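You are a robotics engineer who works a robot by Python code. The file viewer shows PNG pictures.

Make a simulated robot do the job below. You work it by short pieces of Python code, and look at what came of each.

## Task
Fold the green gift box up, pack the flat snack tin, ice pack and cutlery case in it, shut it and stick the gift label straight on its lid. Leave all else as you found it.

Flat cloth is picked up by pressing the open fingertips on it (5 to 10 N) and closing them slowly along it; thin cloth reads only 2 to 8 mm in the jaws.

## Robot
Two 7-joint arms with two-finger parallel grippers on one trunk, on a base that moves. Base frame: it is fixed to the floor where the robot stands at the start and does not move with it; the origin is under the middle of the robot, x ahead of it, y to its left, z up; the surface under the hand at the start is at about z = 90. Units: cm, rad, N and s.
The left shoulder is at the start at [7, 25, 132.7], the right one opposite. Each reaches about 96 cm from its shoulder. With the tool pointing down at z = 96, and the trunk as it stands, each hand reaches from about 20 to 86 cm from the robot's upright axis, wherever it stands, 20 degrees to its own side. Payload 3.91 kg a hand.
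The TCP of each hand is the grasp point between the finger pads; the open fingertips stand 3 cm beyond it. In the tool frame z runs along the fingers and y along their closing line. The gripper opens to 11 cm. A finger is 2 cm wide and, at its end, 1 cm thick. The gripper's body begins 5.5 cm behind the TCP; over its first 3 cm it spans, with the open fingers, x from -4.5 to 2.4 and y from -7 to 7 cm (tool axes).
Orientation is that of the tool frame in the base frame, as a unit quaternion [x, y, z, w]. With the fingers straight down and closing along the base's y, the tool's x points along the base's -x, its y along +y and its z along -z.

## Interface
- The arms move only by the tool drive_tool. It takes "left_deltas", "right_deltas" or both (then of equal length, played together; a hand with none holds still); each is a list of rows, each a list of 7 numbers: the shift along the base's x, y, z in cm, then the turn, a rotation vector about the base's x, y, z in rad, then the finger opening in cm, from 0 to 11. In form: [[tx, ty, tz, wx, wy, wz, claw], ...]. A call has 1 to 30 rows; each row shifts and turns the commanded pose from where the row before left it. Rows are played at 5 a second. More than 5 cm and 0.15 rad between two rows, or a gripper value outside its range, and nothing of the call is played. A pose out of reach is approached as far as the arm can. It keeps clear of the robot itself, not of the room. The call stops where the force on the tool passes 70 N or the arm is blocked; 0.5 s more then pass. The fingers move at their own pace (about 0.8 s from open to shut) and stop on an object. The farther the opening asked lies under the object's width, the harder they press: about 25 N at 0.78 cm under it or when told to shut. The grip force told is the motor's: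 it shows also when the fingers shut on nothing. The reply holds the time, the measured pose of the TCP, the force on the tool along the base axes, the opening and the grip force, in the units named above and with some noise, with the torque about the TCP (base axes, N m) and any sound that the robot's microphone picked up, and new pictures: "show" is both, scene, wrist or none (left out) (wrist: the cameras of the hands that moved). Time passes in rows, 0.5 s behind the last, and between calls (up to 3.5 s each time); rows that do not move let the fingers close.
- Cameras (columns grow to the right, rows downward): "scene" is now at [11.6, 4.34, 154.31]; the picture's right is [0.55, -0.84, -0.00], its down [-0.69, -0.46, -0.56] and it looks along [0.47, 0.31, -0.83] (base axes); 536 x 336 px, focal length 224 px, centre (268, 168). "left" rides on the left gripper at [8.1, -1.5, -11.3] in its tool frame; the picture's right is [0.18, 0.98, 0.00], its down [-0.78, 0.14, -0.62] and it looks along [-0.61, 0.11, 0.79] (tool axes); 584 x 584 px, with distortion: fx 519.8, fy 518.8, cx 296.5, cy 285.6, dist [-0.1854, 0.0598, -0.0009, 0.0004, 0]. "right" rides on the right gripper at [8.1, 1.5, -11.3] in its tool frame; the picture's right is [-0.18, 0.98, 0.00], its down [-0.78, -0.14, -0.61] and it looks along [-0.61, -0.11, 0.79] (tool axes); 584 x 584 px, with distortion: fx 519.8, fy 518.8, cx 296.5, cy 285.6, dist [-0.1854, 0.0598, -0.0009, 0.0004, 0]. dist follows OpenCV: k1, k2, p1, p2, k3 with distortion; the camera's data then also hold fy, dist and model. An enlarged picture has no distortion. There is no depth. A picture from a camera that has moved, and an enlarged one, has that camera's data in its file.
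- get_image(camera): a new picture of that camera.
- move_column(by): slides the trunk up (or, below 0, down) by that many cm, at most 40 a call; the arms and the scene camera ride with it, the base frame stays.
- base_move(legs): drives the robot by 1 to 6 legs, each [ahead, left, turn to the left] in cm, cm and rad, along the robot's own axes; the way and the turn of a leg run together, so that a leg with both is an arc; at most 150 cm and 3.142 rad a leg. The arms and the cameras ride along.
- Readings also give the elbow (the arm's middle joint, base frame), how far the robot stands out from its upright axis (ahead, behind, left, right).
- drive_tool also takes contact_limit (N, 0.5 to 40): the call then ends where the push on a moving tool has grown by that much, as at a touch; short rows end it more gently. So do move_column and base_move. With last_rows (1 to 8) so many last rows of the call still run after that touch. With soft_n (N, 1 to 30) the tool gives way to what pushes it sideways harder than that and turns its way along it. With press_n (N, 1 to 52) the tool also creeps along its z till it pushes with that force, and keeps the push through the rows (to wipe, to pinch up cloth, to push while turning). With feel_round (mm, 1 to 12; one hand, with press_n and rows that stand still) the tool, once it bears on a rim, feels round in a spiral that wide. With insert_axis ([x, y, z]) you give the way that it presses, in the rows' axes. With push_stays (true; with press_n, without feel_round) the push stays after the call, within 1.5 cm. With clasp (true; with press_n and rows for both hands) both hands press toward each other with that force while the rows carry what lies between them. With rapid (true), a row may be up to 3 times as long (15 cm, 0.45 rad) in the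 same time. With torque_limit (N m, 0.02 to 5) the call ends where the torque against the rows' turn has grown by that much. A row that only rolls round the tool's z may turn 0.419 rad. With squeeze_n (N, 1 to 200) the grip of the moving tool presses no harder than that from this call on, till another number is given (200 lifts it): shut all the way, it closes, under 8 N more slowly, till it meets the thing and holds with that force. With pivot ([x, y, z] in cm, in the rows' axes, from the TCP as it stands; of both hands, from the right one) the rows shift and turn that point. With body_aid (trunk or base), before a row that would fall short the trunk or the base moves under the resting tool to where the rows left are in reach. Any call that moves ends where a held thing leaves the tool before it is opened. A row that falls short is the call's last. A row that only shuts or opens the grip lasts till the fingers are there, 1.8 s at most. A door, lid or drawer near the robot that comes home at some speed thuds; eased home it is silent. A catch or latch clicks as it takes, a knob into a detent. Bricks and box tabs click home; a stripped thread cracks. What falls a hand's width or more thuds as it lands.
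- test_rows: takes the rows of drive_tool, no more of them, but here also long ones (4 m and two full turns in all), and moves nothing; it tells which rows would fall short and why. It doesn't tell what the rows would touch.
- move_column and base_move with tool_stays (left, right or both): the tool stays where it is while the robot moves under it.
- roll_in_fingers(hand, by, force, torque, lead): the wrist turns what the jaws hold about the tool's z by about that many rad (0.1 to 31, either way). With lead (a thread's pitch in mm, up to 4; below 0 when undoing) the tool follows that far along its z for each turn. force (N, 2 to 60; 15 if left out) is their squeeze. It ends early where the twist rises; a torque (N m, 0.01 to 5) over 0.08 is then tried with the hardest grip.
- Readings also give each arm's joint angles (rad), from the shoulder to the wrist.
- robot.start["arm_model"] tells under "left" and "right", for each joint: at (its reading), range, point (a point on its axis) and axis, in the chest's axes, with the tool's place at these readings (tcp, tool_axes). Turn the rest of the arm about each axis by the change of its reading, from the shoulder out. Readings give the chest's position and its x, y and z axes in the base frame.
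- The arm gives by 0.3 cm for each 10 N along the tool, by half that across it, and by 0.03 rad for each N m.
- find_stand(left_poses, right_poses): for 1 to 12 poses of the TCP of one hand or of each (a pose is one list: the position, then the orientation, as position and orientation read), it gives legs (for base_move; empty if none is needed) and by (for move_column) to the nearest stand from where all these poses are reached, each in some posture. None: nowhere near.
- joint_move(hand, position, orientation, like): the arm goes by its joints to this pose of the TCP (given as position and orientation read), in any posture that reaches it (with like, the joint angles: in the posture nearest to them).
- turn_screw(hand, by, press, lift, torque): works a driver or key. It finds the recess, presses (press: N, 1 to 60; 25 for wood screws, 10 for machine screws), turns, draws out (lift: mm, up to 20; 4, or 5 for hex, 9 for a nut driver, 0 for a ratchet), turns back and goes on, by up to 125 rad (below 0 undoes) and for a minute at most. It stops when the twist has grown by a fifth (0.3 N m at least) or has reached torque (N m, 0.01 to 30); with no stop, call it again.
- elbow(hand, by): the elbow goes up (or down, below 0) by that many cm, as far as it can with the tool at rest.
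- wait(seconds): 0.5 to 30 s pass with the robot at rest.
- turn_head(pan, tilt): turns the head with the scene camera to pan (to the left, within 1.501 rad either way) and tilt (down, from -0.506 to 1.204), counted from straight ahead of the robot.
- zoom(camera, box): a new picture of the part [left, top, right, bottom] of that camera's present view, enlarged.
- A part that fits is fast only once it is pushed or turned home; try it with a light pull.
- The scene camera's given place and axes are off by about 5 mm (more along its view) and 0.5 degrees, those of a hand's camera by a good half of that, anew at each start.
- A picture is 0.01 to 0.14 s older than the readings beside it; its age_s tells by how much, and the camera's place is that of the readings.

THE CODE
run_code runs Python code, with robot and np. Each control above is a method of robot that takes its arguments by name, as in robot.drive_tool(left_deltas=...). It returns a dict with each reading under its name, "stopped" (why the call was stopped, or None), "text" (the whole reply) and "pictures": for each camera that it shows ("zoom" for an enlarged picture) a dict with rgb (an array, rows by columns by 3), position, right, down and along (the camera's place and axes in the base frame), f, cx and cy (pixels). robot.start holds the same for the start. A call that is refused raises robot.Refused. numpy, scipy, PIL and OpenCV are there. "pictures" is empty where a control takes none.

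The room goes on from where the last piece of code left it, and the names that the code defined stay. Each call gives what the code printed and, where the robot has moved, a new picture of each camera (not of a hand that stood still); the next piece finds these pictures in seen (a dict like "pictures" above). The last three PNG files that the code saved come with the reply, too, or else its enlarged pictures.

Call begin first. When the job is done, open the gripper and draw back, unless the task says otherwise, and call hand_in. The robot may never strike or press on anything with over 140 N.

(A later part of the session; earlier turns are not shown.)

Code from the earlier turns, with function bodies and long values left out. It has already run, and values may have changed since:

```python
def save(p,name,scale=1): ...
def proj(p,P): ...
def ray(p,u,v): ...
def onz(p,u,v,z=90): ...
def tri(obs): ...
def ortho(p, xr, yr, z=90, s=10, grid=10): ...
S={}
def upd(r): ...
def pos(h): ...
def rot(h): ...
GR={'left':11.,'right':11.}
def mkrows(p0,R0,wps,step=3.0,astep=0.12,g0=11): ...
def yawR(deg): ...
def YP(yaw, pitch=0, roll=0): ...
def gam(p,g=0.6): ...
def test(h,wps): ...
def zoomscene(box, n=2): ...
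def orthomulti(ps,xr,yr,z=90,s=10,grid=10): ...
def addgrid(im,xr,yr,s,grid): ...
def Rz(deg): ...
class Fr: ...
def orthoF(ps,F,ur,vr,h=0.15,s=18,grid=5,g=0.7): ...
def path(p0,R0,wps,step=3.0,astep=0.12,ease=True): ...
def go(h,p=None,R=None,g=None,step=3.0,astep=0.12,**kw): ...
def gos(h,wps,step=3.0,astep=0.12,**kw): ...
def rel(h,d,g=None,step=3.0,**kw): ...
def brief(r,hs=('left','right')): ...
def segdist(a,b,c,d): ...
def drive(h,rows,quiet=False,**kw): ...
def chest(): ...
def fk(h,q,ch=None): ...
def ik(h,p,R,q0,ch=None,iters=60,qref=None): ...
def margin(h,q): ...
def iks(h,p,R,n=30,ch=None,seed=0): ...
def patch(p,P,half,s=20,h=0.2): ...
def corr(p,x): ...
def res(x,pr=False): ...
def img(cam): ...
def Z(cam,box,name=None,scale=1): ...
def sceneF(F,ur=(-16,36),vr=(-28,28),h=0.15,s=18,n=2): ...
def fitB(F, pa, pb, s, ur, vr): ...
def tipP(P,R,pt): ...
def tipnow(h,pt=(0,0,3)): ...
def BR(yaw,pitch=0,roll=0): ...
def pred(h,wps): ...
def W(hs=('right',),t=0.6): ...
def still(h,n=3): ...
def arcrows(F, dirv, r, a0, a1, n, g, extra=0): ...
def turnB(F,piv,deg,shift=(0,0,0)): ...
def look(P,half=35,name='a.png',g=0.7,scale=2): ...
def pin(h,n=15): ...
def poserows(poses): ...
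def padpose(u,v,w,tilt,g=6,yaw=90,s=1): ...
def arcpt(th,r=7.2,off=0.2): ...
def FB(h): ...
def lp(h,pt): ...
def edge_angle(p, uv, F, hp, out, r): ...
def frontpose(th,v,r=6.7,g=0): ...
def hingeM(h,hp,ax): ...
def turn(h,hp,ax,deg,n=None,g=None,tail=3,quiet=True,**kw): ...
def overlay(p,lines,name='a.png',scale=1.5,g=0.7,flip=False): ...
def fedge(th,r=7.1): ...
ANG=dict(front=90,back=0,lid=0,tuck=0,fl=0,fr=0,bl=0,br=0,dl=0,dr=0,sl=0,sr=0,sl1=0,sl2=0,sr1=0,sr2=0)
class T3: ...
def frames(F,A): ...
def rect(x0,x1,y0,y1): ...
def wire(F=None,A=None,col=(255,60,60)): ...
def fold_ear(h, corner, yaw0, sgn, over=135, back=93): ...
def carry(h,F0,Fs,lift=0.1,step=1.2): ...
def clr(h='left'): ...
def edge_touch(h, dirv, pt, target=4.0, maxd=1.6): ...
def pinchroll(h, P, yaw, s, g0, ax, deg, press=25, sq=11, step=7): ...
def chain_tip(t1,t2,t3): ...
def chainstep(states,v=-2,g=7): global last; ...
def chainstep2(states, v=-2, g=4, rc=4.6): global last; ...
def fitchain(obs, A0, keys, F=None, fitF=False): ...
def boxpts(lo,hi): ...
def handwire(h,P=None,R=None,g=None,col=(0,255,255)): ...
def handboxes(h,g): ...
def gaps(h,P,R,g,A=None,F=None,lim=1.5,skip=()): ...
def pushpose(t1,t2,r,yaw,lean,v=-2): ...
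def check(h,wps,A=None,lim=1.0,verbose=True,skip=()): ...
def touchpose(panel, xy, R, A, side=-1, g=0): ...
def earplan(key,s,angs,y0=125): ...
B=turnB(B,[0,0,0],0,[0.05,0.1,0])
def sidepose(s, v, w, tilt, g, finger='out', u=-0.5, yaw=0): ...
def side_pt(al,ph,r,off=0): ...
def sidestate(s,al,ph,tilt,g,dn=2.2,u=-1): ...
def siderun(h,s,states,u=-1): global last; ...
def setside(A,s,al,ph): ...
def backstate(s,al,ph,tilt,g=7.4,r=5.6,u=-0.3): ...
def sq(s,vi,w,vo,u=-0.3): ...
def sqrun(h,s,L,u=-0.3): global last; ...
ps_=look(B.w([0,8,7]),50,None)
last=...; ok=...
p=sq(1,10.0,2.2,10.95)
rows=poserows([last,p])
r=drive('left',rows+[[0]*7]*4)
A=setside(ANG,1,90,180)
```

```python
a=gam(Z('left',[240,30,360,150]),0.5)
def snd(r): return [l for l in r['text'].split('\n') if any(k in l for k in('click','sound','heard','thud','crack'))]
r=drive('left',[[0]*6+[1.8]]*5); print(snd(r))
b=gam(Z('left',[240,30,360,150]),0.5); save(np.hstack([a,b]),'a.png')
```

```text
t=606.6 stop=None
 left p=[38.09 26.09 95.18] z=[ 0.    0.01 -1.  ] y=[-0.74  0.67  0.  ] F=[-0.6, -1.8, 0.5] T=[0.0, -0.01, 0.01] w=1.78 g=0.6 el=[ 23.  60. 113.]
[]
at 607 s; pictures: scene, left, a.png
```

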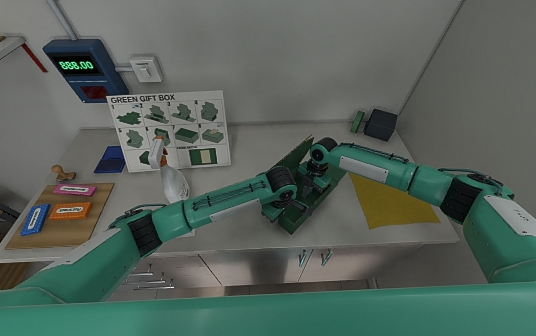

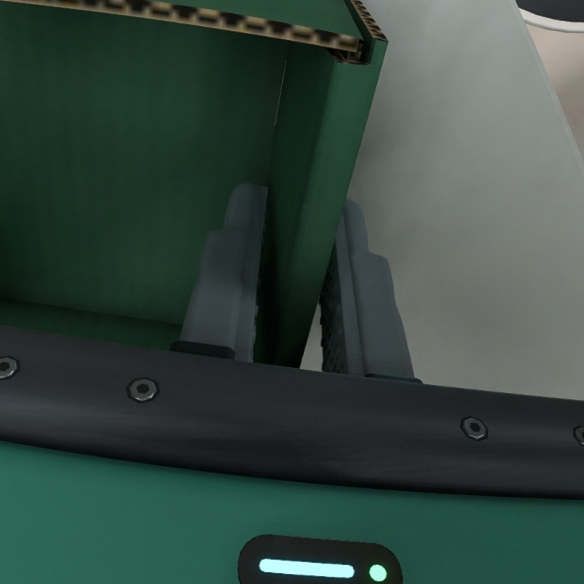

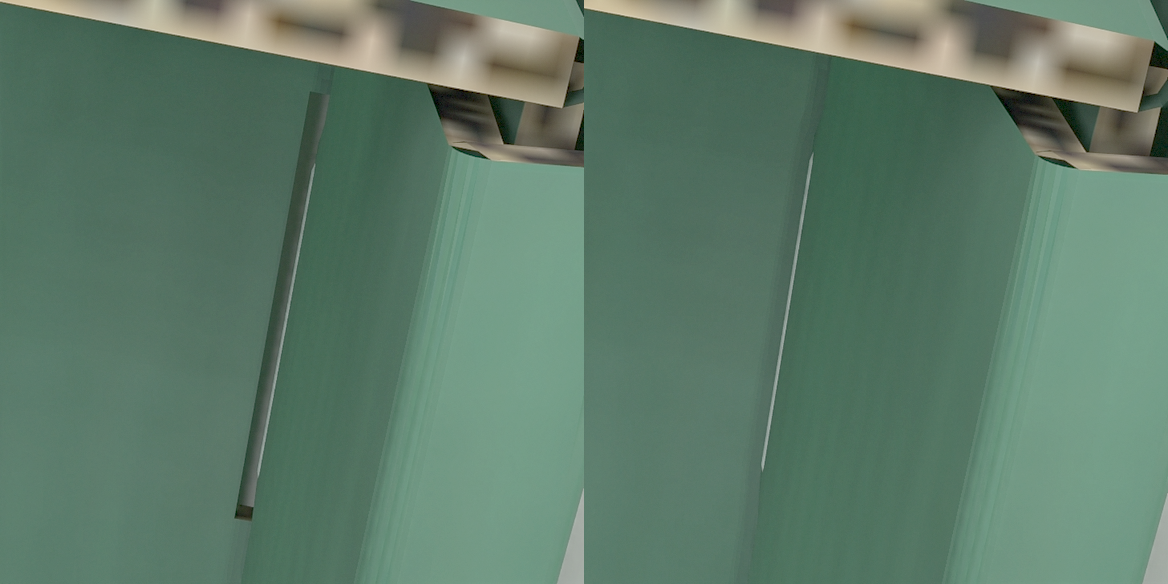

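```python
r=drive('left',[[0]*7]*3,squeeze_n=10); print(snd(r))
ims=[]
for i in range(3):
    r=drive('left',[[0,0,-0.12,0,0,0,0]]*2+still('left',3)); print(snd(r)); ims.append(gam(Z('left',[250,30,370,150]),0.5))
    if snd(r) or r['bad']: break
save(np.hstack(ims),'a.png',0.8)
```

```text
t=608.0 stop=None
 left p=[38.14 26.15 95.14] z=[ 0.    0.01 -1.  ] y=[-0.74  0.67  0.  ] F=[2.9, -1.7, -0.1] T=[-0.02, 0.04, -0.01] w=0.90 g=17.4 el=[ 23.  60. 113.]
[]
t=609.1 stop=None
 left p=[38.14 26.16 95.14] z=[ 0.    0.01 -1.  ] y=[-0.74  0.67  0.  ] F=[5.1, -4.1, 2.2] T=[-0.02, 0.03, -0.01] w=0.90 g=17.0 el=[ 23.  60. 112.]
[]
t=610.2 stop=None
 left p=[38.14 26.16 95.14] z=[ 0.  0. -1.] y=[-0.74  0.67 -0.  ] F=[4.9, -3.4, 6.0] T=[0.09, 0.09, 0.0] w=0.90 g=16.9 el=[ 23.  60. 112.]
[]
t=611.3 stop=None
 left p=[38.14 26.16 95.14] z=[ 0.  0. -1.] y=[-0.74  0.67 -0.  ] F=[3.8, -2.7, 10.8] T=[0.07, 0.11, -0.01] w=0.90 g=16.4 el=[ 23.  60. 112.]
[]
at 611 s; pictures: scene, left, a.png
```

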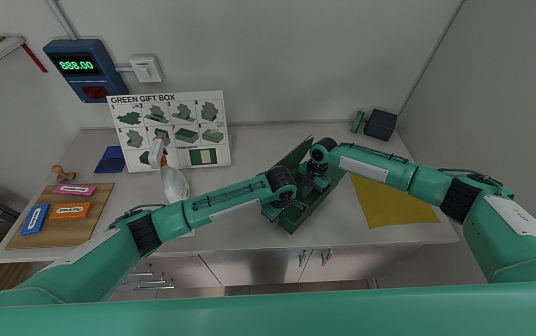

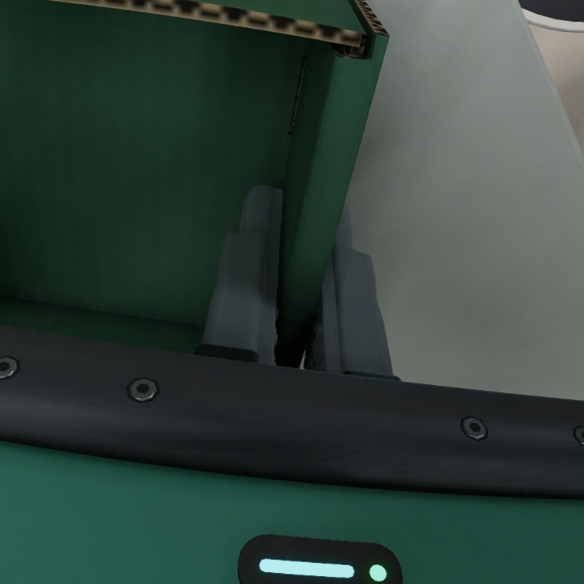

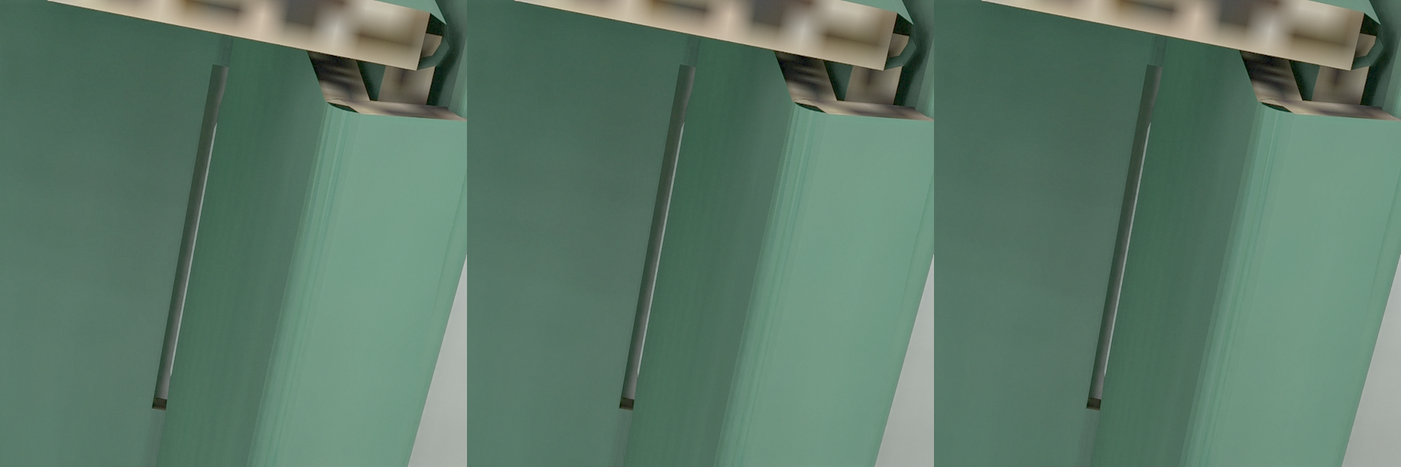

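```python
import inspect
print(S.get('text','')[:1500] if isinstance(S,dict) else S)
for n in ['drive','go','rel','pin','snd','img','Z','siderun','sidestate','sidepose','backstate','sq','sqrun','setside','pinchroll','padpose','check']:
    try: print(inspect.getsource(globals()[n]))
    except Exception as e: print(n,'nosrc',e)
```

```text
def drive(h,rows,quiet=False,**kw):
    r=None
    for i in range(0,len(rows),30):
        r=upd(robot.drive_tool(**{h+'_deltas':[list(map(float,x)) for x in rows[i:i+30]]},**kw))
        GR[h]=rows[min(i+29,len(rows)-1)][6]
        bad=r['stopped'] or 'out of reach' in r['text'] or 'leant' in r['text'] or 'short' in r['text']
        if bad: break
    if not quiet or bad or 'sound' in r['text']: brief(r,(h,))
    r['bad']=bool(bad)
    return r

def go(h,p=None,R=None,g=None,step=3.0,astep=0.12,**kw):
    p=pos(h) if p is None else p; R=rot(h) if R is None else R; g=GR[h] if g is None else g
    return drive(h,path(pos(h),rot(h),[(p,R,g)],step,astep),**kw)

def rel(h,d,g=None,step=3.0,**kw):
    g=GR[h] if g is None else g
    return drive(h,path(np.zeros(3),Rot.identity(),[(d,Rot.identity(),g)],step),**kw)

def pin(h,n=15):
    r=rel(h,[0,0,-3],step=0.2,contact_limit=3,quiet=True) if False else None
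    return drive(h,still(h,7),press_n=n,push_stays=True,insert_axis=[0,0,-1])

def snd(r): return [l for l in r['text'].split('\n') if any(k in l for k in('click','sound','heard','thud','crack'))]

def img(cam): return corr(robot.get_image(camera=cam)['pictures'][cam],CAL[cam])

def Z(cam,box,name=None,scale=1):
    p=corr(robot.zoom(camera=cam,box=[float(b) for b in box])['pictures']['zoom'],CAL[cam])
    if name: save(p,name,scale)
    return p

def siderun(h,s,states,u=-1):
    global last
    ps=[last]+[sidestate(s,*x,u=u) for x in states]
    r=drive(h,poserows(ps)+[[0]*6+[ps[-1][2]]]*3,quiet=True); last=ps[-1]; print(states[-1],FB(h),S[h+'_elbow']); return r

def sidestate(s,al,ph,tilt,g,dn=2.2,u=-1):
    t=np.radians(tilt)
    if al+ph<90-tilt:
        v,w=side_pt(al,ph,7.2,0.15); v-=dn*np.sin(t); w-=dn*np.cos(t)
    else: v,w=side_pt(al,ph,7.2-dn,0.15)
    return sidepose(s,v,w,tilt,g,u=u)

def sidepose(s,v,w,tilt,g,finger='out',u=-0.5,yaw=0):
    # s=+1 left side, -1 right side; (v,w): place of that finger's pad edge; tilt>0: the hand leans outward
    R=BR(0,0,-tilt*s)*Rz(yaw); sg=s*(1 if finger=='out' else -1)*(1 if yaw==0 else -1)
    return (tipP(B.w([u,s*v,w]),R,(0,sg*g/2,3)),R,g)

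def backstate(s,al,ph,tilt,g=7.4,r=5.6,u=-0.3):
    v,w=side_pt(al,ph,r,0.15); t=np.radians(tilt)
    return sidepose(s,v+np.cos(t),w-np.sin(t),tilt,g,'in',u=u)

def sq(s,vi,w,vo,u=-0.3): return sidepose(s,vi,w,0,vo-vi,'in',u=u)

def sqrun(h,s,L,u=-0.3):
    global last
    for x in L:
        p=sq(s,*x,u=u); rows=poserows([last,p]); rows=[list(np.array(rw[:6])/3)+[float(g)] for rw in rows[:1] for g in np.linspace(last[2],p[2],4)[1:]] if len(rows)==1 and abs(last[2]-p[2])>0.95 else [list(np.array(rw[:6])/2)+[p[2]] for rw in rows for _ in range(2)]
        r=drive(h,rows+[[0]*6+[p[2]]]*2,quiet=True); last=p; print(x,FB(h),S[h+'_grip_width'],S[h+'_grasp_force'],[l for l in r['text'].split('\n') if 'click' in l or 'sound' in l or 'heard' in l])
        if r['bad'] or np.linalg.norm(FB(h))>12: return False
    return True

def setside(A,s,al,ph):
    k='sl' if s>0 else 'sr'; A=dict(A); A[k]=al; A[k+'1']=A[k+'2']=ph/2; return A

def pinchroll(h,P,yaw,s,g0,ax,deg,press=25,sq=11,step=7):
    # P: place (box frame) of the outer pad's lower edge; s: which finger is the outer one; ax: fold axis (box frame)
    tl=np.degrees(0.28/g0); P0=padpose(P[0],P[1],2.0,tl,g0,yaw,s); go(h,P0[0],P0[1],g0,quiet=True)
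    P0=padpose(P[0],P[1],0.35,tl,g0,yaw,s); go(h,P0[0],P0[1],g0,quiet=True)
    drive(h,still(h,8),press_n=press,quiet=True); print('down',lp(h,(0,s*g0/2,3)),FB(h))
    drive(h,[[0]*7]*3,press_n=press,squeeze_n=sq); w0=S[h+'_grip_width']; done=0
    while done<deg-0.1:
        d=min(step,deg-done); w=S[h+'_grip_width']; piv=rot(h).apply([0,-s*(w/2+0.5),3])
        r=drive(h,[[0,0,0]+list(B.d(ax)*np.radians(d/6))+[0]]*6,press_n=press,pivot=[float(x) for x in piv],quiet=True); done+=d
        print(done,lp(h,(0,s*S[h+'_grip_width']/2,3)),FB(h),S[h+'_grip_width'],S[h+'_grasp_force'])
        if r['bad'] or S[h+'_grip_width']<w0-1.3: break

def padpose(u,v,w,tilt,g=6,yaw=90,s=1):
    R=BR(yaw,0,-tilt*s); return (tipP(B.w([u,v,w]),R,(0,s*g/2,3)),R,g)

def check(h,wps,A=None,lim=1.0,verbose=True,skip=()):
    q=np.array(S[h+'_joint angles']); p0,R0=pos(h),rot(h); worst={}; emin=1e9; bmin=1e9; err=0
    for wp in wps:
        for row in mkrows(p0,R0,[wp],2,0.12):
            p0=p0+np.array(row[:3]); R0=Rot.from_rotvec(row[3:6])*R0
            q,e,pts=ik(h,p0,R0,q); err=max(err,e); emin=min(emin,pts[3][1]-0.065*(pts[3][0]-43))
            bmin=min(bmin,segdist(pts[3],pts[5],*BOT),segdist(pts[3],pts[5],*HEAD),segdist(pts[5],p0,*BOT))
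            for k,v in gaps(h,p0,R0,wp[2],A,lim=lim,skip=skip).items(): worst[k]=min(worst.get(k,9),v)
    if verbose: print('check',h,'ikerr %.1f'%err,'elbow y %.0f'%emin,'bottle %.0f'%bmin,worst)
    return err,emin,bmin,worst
at 611 s; pictures: none, as the robot has not moved
```

```python
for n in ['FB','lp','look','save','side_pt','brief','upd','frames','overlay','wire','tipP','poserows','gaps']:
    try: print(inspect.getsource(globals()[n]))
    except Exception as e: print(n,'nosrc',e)
print(ANG, B.__dict__)
print({k:v for k,v in S.items() if k not in('text','pictures')})
save(img('left'),'a_left',1.5); save(img('right'),'a_right',1.5); save(img('scene'),'a_scene',2)
```

```text
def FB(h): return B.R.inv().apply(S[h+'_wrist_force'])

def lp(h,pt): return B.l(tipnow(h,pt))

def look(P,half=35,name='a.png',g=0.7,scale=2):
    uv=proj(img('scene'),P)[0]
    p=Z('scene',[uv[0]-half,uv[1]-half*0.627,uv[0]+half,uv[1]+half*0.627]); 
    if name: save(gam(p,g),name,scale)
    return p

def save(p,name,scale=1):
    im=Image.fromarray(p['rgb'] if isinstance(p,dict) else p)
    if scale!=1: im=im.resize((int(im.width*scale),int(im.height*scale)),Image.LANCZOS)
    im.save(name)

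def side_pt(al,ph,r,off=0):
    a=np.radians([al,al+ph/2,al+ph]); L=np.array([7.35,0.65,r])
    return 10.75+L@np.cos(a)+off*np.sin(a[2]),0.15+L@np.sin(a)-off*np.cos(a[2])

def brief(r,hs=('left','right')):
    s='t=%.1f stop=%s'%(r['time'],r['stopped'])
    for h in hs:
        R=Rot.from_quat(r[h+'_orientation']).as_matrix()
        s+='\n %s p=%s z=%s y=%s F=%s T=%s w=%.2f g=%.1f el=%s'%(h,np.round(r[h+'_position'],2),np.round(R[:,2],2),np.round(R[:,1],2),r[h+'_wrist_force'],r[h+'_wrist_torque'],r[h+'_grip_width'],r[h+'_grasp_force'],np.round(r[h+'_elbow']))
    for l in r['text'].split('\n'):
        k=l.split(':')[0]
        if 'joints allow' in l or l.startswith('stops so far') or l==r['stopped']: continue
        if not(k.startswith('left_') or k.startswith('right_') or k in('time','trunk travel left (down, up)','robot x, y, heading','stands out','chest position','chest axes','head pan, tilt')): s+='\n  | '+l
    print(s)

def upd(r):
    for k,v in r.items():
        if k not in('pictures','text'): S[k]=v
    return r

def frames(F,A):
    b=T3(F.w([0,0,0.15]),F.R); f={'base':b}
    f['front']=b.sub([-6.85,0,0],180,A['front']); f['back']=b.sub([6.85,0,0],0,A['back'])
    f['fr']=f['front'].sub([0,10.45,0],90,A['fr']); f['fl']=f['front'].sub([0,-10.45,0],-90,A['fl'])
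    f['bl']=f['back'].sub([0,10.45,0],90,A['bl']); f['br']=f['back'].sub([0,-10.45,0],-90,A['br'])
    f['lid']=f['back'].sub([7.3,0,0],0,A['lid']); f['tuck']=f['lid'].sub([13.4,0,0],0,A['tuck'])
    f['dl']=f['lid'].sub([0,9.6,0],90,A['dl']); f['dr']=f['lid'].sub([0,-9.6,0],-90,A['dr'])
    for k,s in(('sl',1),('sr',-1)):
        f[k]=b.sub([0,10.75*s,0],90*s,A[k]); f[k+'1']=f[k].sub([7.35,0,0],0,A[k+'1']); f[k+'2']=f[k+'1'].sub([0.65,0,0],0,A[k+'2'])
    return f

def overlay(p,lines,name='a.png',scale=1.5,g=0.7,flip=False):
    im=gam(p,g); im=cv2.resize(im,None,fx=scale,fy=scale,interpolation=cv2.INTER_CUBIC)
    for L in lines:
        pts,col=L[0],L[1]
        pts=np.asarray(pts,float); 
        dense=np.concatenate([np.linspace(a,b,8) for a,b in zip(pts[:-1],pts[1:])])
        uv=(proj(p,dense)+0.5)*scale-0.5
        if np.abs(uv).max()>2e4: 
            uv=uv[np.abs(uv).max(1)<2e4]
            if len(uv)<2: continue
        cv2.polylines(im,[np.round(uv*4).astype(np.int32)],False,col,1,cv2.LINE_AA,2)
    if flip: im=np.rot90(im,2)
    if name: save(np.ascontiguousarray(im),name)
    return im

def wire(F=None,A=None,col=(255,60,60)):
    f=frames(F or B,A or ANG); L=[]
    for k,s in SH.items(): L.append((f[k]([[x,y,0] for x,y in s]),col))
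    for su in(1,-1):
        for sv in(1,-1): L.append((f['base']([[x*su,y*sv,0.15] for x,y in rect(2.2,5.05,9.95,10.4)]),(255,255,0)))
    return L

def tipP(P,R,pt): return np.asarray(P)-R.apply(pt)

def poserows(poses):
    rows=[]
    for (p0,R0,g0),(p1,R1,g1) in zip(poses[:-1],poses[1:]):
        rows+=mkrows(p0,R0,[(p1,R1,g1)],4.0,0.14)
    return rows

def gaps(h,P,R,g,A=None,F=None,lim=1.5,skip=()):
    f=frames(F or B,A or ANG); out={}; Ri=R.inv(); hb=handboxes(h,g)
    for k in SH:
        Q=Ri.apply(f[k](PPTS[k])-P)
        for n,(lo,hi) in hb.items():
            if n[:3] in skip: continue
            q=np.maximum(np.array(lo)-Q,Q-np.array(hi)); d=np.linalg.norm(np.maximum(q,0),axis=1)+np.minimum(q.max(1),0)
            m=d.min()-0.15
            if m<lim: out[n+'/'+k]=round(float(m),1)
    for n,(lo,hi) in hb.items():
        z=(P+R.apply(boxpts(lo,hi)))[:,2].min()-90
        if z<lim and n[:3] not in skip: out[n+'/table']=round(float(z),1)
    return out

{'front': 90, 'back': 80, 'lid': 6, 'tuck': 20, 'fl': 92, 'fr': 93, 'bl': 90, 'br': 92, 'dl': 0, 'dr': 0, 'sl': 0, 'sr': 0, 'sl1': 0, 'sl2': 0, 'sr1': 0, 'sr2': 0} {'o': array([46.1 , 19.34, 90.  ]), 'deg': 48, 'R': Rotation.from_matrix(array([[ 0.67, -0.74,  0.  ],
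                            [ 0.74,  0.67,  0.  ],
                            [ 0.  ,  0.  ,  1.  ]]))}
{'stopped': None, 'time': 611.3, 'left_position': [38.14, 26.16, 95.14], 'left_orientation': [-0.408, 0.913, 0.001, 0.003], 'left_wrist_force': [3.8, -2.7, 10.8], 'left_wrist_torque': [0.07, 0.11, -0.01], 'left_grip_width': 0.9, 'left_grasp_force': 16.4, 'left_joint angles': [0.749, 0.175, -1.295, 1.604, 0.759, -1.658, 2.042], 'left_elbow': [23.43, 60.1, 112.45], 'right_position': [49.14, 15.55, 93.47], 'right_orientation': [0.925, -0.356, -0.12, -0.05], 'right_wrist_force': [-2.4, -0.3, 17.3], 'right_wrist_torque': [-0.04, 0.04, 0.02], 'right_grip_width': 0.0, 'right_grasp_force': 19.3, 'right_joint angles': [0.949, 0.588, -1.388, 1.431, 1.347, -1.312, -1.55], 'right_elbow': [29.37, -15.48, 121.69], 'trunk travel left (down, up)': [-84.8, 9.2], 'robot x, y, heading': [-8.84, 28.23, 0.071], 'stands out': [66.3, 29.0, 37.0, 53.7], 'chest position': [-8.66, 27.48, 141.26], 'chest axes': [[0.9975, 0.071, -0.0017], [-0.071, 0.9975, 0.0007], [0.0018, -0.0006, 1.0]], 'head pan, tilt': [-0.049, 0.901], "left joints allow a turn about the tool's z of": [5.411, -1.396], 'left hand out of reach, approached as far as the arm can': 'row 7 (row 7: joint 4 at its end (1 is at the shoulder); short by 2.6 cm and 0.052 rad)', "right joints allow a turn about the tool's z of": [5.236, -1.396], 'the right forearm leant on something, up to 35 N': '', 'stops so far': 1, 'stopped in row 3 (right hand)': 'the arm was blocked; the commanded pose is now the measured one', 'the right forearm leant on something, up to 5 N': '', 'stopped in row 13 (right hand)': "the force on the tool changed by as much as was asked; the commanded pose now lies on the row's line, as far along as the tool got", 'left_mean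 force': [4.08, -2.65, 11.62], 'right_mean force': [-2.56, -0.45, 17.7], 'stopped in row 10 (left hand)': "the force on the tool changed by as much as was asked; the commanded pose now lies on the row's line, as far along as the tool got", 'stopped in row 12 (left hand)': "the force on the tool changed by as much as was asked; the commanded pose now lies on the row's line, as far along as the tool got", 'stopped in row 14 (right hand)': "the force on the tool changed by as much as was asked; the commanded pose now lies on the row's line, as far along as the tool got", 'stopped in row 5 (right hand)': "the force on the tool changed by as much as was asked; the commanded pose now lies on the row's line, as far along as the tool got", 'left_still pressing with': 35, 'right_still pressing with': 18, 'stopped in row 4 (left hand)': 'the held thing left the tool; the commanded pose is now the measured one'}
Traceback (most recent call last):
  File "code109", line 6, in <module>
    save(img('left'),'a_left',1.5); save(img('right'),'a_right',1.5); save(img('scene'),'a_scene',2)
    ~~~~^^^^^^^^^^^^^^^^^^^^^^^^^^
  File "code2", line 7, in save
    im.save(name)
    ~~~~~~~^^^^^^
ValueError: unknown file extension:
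at 611 s; pictures: none, as the robot has not moved
```

```python
save(gam(img('left'),0.7),'a_left.png',1.5); save(gam(img('right'),0.7),'a_right.png',1.5); save(gam(img('scene'),0.7),'a_scene.png',2)
```

```text
at 611 s; pictures: a_left.png, a_right.png, a_scene.png
```

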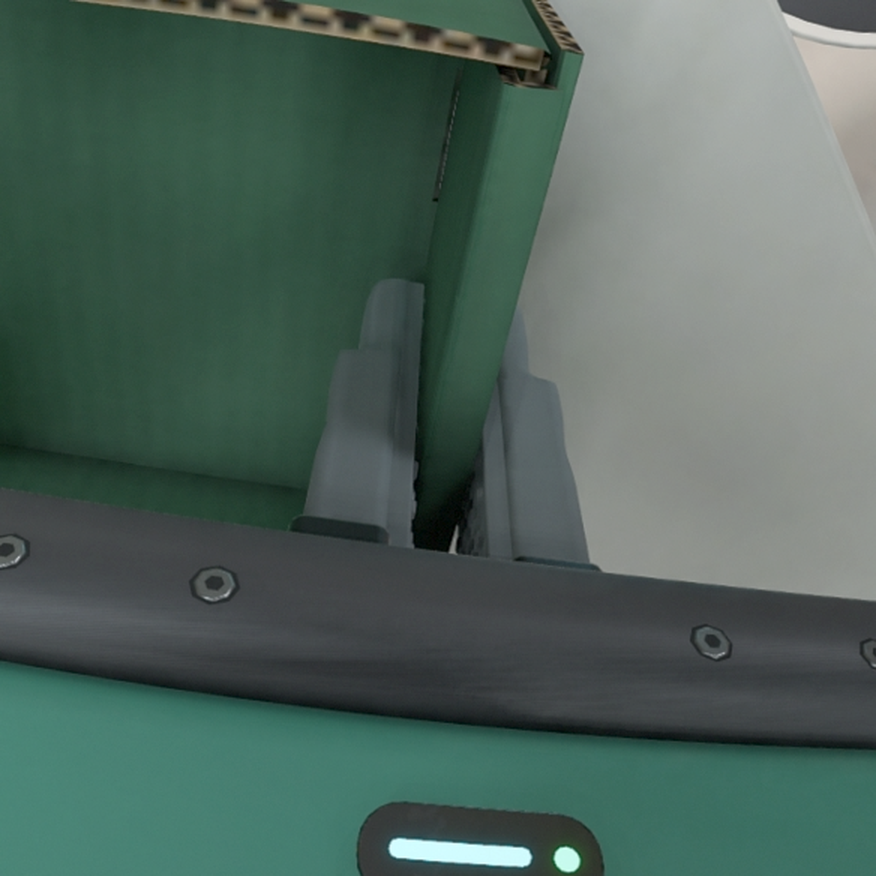

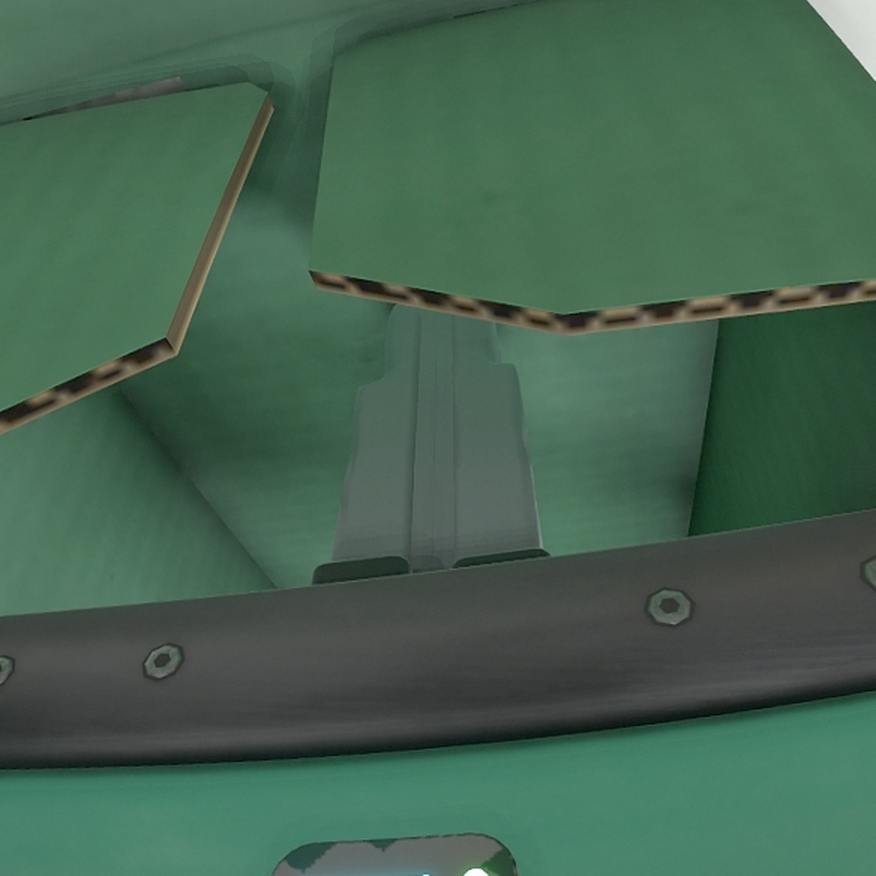

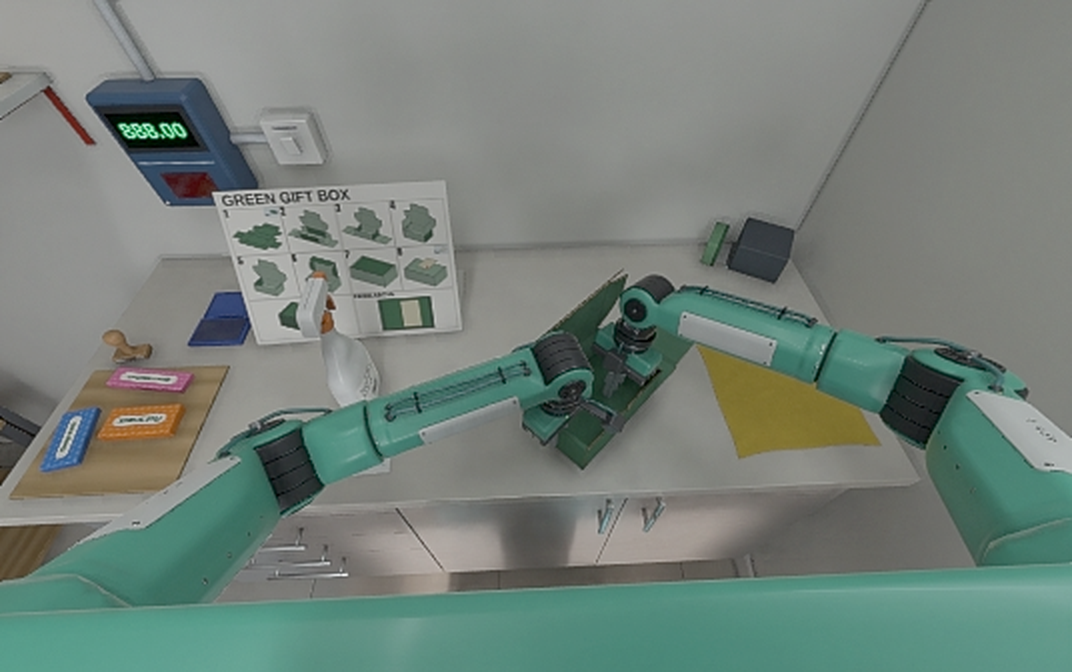

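```python
p=Z('left',[260,20,380,140]); save(gam(p,0.6),'z1.png',1.5)
p=Z('left',[300,0,400,100]); save(gam(p,0.6),'z2.png',1.5)
print(FB('left'),FB('right'), lp('left',(0,0.45,3)),lp('left',(0,-0.45,3)))
```

```text
[ 0.54 -4.63 10.8 ] [-1.83  1.58 17.3 ] [-0.24 10.93  2.14] [-0.24 10.03  2.14]
at 611 s; pictures: z1.png, z2.png
```

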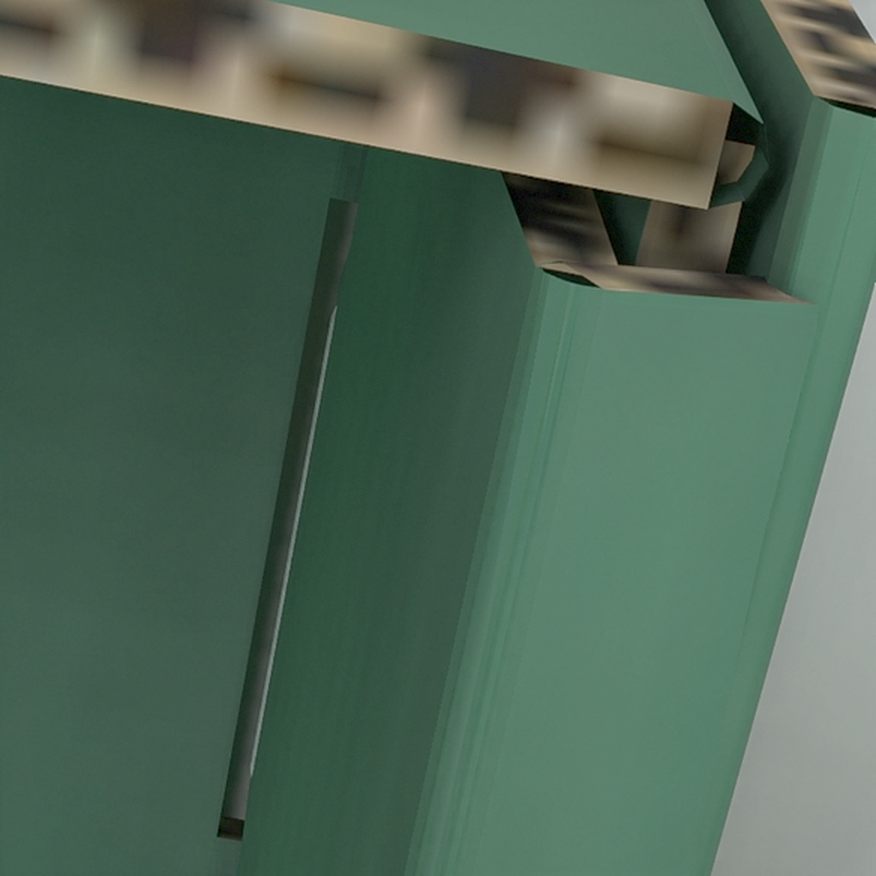

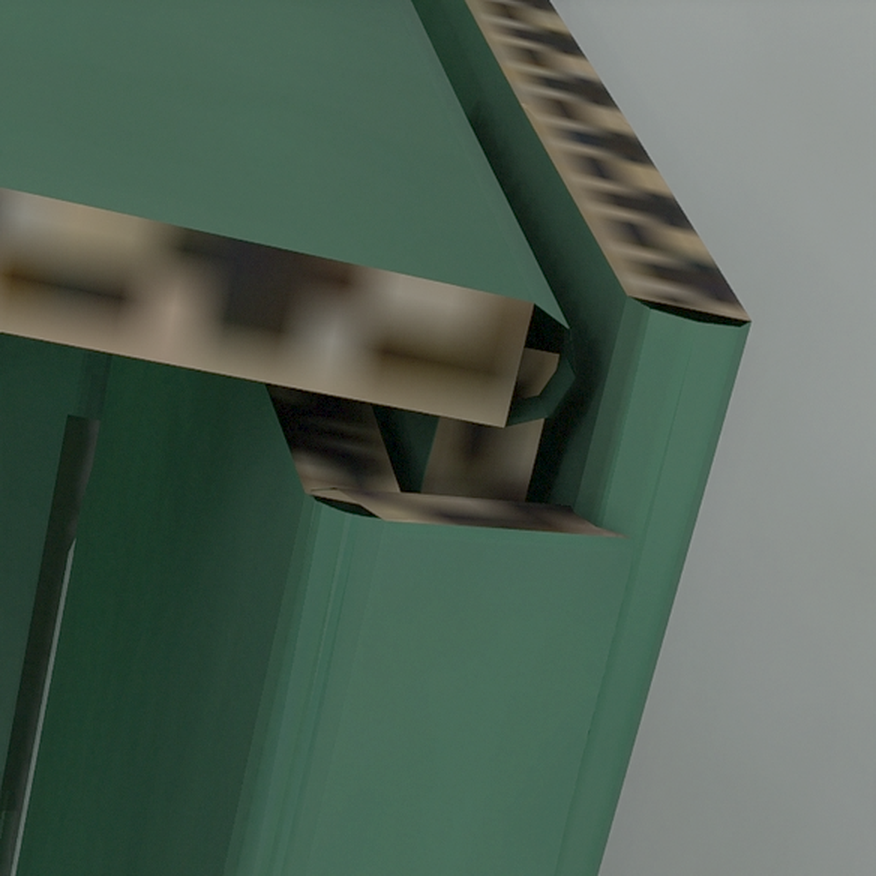

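```python
for i in range(8):
    r=drive('left',[list(B.d([0,0.02,-0.15]))+[0,0,0,GR['left']]]+[[0]*6+[GR['left']]]*2,quiet=True)
    print(i,lp('left',(0,0,3)),FB('left'),S['left_grip_width'],S['left_grasp_force'],snd(r))
    if r['bad'] or snd(r) or FB('left')[2]>38: break
p=Z('left',[260,0,400,140]); save(gam(p,0.6),'z1.png',1.5)
```

```text
0 [-0.24 10.48  2.14] [ 1.3  -3.54 15.5 ] 0.9 17.2 []
1 [-0.24 10.48  2.14] [ 2.14 -2.38 19.8 ] 0.9 16.9 []
2 [-0.33 10.4   1.53] [ 0.51 -3.71 13.9 ] 0.91 10.0 []
3 [-0.33 10.4   1.48] [ 2.1  -3.08 14.4 ] 0.92 9.2 []
4 [-0.29 10.44  1.56] [ 0.37 -5.19 14.9 ] 0.91 10.4 []
5 [-0.42 10.46  1.35] [ 0.07 -5.46 15.  ] 0.9 10.4 []
6 [-0.33 10.49  1.22] [ 0.98 -4.23 14.5 ] 0.9 10.6 []
7 [-0.36 10.52  1.08] [ 0.65 -3.72 14.4 ] 0.91 10.8 []
at 618 s; pictures: scene, left, z1.png
```

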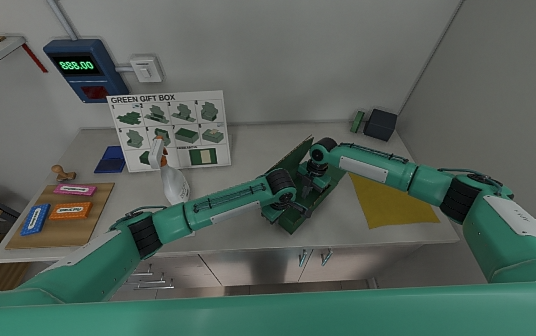

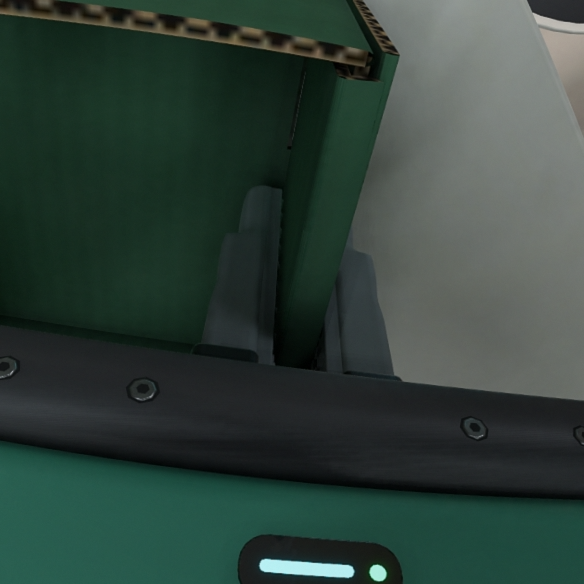

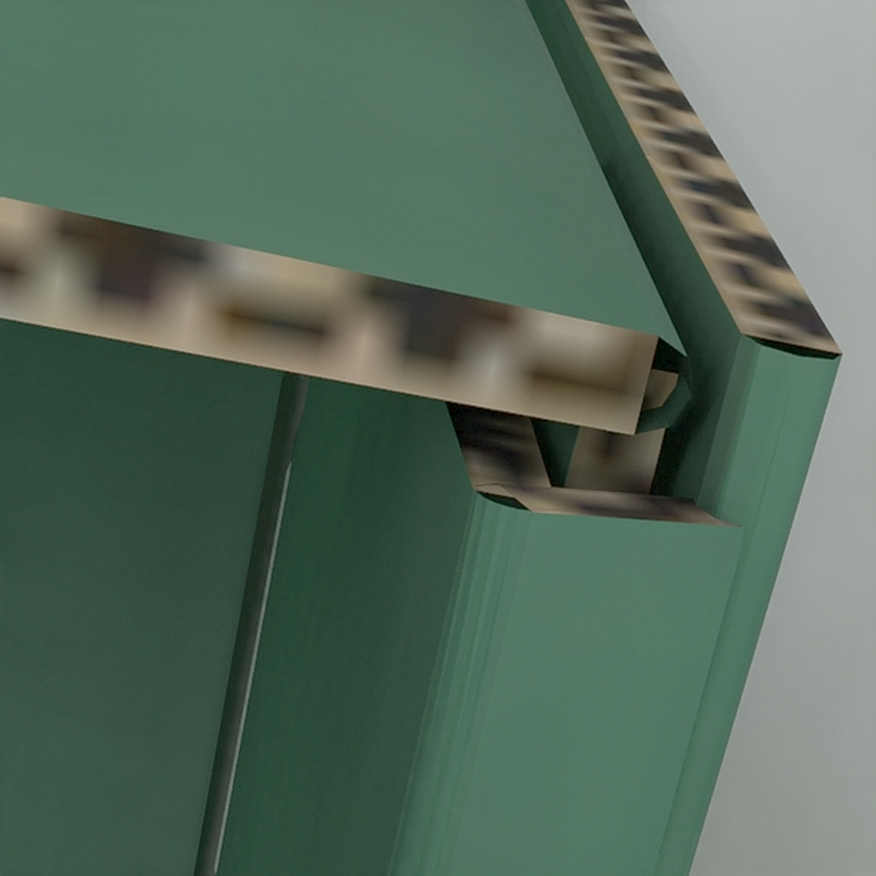

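```python
A=setside(ANG,1,90,180)
R=BR(0,25,0)
for w in (2.6,1.2):
    P=tipP(B.w([4.2,10.45,w]),R,(0,0,3)); print(w,gaps('left',P,R,1.6,A))
check('left',[(tipP(B.w([-0.3,10.45,3]),BR(0,0,0),(0,0,3)),BR(0,0,0),1.8),(tipP(B.w([4.2,10.45,2.8]),R,(0,0,3)),R,1.8)],A)
print((rot('left')*BR(0,0,0).inv()).as_rotvec())
```

```text
2.6 {'tip1/bl': 0.6, 'fin1/bl': 0.6, 'tip-1/bl': 0.7, 'fin-1/bl': 0.7, 'tip1/sl': 0.3, 'fin1/sl': 0.3, 'tip-1/sl': 1.0, 'fin-1/sl': 1.0, 'tip1/sl2': 1.0, 'fin1/sl2': 1.0, 'tip-1/sl2': 0.3, 'fin-1/sl2': 0.3}
1.2 {'tip1/base': 0.7, 'tip-1/base': 0.5, 'tip1/bl': 0.6, 'fin1/bl': 0.6, 'tip-1/bl': 0.7, 'fin-1/bl': 0.7, 'fin1/fl': 1.5, 'fin-1/fl': 1.2, 'rail/fl': 1.3, 'tip1/sl': 0.3, 'fin1/sl': 0.3, 'tip-1/sl': 1.0, 'fin-1/sl': 1.0, 'rail/sl': 0.2, 'tip1/sl2': 1.0, 'fin1/sl2': 1.0, 'tip-1/sl2': 0.3, 'fin-1/sl2': 0.3, 'rail/sl2': 0.2, 'tip1/table': 0.8, 'tip-1/table': 0.8}
check left ikerr 0.0 elbow y 59 bottle 19 {'tip1/bl': 0.7, 'fin1/bl': 0.7, 'tip-1/bl': 0.7, 'fin-1/bl': 0.7, 'tip1/fl': 0.9, 'fin1/fl': 0.9, 'tip-1/fl': 0.5, 'fin-1/fl': 0.5, 'tip1/sl': 0.4, 'fin1/sl': 0.4, 'tip-1/sl2': 0.4, 'fin-1/sl2': 0.4}
[ 0.   -0.01  0.  ]
at 618 s; pictures: none, as the robot has not moved
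```

```python
r=drive('left',[[0]*6+[1.6]]*3,quiet=True); print(lp('left',(0,0,3)),FB('left'),S['left_grip_width'])
R=BR(0,25,0)
wps=[(tipP(B.w([-0.3,10.45,3]),BR(0,0,0),(0,0,3)),BR(0,0,0),1.6),(tipP(B.w([4.0,10.45,2.8]),R,(0,0,3)),R,1.6)]
r=drive('left',path(pos('left'),rot('left'),wps,1.0,0.06),quiet=True); print(lp('left',(0,0,3)),FB('left'),S['left_grip_width'])
r=drive('left',[[0]*7]*4,squeeze_n=5,quiet=True); print(lp('left',(0,0,3)),FB('left'),S['left_grip_width'],S['left_grasp_force'],snd(r))
save(gam(img('left'),0.6),'z1.png',1.5)
```

```text
[-0.3  10.51  1.06] [ 0.04 -0.64 -0.6 ] 1.61
[ 4.01 10.63  2.18] [ 0.57 -1.23 -0.1 ] 1.61
[ 4.01 10.47  1.98] [-0.77 -5.27  0.  ] 0.88 13.5 []
at 624 s; pictures: scene, left, z1.png
```

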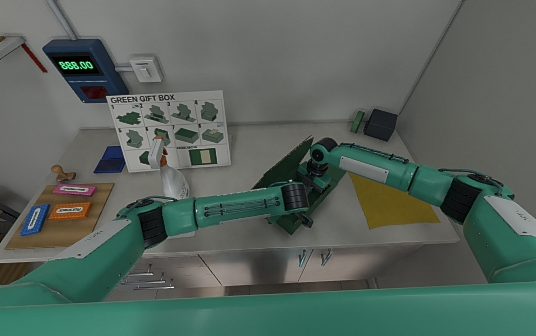

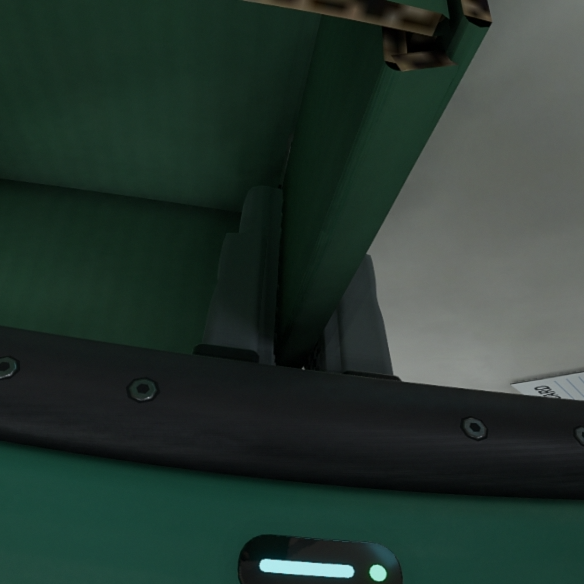

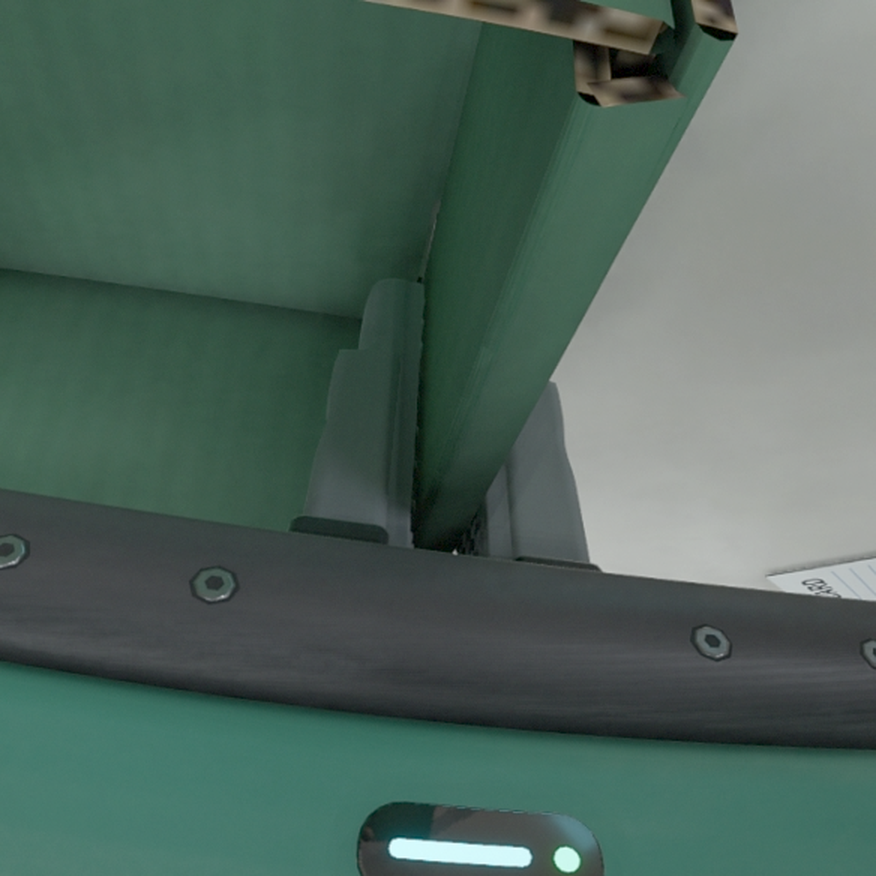

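```python
r=drive('left',[list(B.d([0,-0.15,0]))+[0,0,0,0]]+[[0]*7]*2,quiet=True); print(lp('left',(0,0,3)),FB('left'),S['left_grip_width'],S['left_grasp_force'])
for i in range(16):
    r=drive('left',[list(B.d([0,0,-0.17]))+[0,0,0,0]]+[[0]*7]*2,quiet=True)
    print(i,lp('left',(0,0,3)),FB('left'),B.R.inv().apply(S['left_wrist_torque']),S['left_grip_width'],S['left_grasp_force'],snd(r))
    if r['bad'] or snd(r) or FB('left')[2]>38: break
save(gam(img('left'),0.6),'z1.png',1.5)
```

```text
[ 4.01 10.47  1.98] [-1.18 -0.93  1.7 ] 0.88 13.5
0 [ 4.01 10.47  1.98] [-1.5  -0.28  3.6 ] [-0.01  0.    0.03] 0.88 13.4 []
1 [ 4.02 10.46  1.97] [ 0.5 -1.3  8.3] [0.02 0.03 0.02] 0.88 12.9 []
2 [ 4.03 10.46  1.97] [ 1.92  2.94 14.3 ] [ 0.1   0.12 -0.01] 0.88 12.9 []
3 [ 4.02 10.47  1.96] [ 2.92  1.69 19.2 ] [0.1  0.09 0.01] 0.88 13.9 []
4 [ 3.99 10.53  1.94] [ 1.61  0.91 19.5 ] [0.09 0.01 0.04] 0.9 14.1 []
5 [ 3.94 10.55  1.75] [ 4.01  2.13 19.7 ] [0.11 0.02 0.01] 0.9 14.0 []
6 [ 3.9  10.5   1.56] [ 2.44  0.58 19.8 ] [0.08 0.02 0.02] 0.9 13.8 []
7 [ 3.97 10.48  1.45] [ 1.91 -0.03 19.  ] [0.1  0.01 0.04] 0.9 13.7 []
8 [ 3.95 10.5   1.29] [ 1.07  2.85 20.1 ] [0.06 0.03 0.02] 0.9 14.1 []
9 [ 3.97 10.47  1.2 ] [ 0.94  3.14 20.6 ] [0.12 0.09 0.14] 0.92 14.4 []
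10 [ 3.96 10.44  1.1 ] [ 0.98  3.84 21.9 ] [0.12 0.11 0.06] 0.91 13.5 []
11 [ 3.84 10.54  1.03] [ 1.74  3.45 25.6 ] [0.12 0.23 0.04] 0.92 14.3 []
12 [ 3.78 10.48  0.94] [ 0.91  5.26 27.1 ] [0.16 0.28 0.11] 0.91 13.8 []
13 [ 3.94 10.37  0.85] [ 2.56  5.67 29.2 ] [0.2  0.44 0.13] 0.92 14.1 []
14 [ 3.86 10.55  0.82] [ 1.44  3.18 29.3 ] [0.23 0.52 0.16] 0.94 14.0 []
15 [ 3.71 10.47  0.75] [ 1.43  4.24 34.7 ] [0.24 0.65 0.1 ] 0.94 14.0 ['heard: click, click']
at 636 s; pictures: scene, left, z1.png
```

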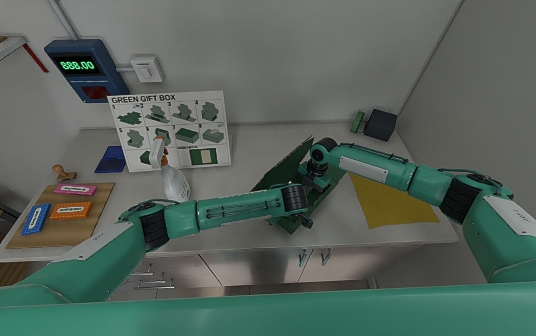

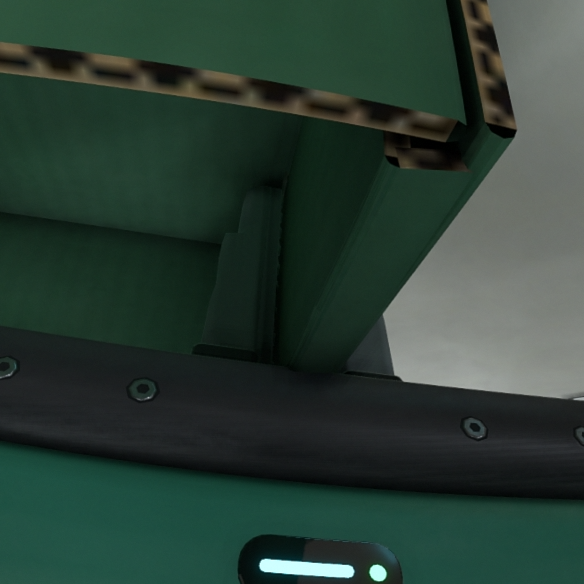

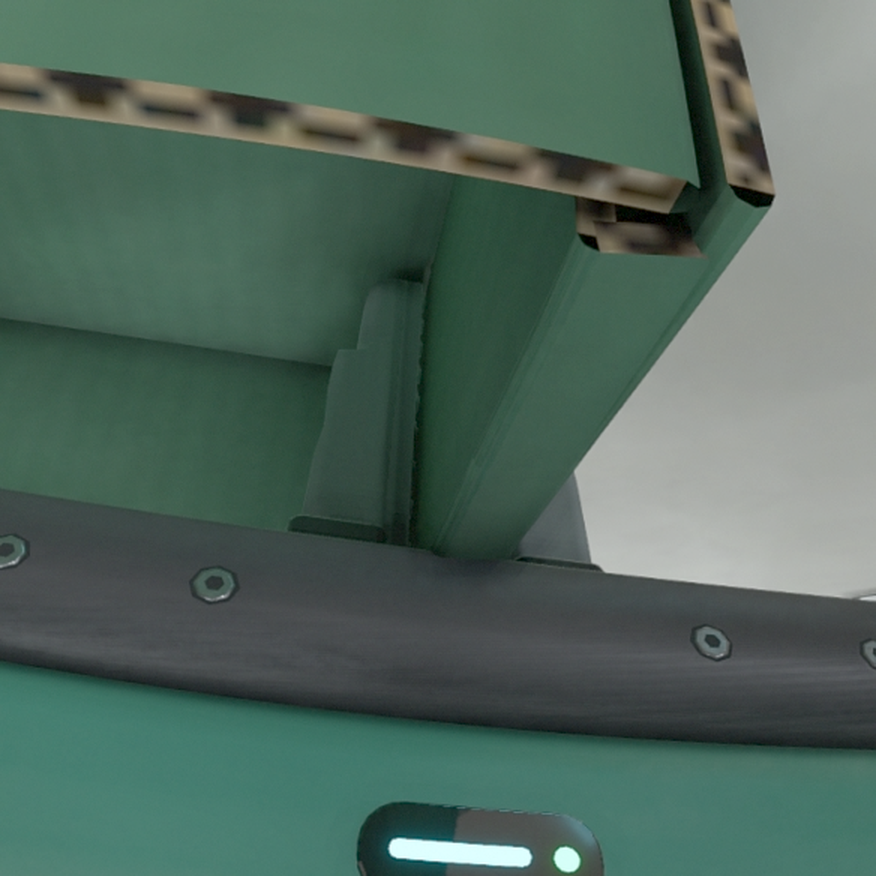

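```python
r=drive('left',[[0,0,0.7,0,0,0,0]]*2+[[0]*6+[2.4]]*3,squeeze_n=200,quiet=True); print(lp('left',(0,0,3)),FB('left'),S['left_grip_width'])
R=BR(0,15,0)
wps=[(tipP(B.w([2,10.45,6]),R,(0,0,3)),R,2.4),(tipP(B.w([1,10.45,11]),R,(0,0,3)),R,2.4)]
r=drive('left',path(pos('left'),rot('left'),wps,2.0,0.1),quiet=True); print(lp('left',(0,0,3)),FB('left'),S['left_grip_width'])
ANG=setside(ANG,1,90,180); ANG['back']=89; ANG['fl']=90
overlay(img('left'),wire(),'z1.png')
overlay(look(B.w([0,0,3]),70,None),wire(),'z2.png',2)
```

```text
[ 3.8  10.53  0.93] [-2.54  0.13  3.7 ] 2.41
[ 1.3  10.48 10.77] [0.01 0.14 0.1 ] 2.41
at 639 s; pictures: scene, left, z1.png, z2.png
```

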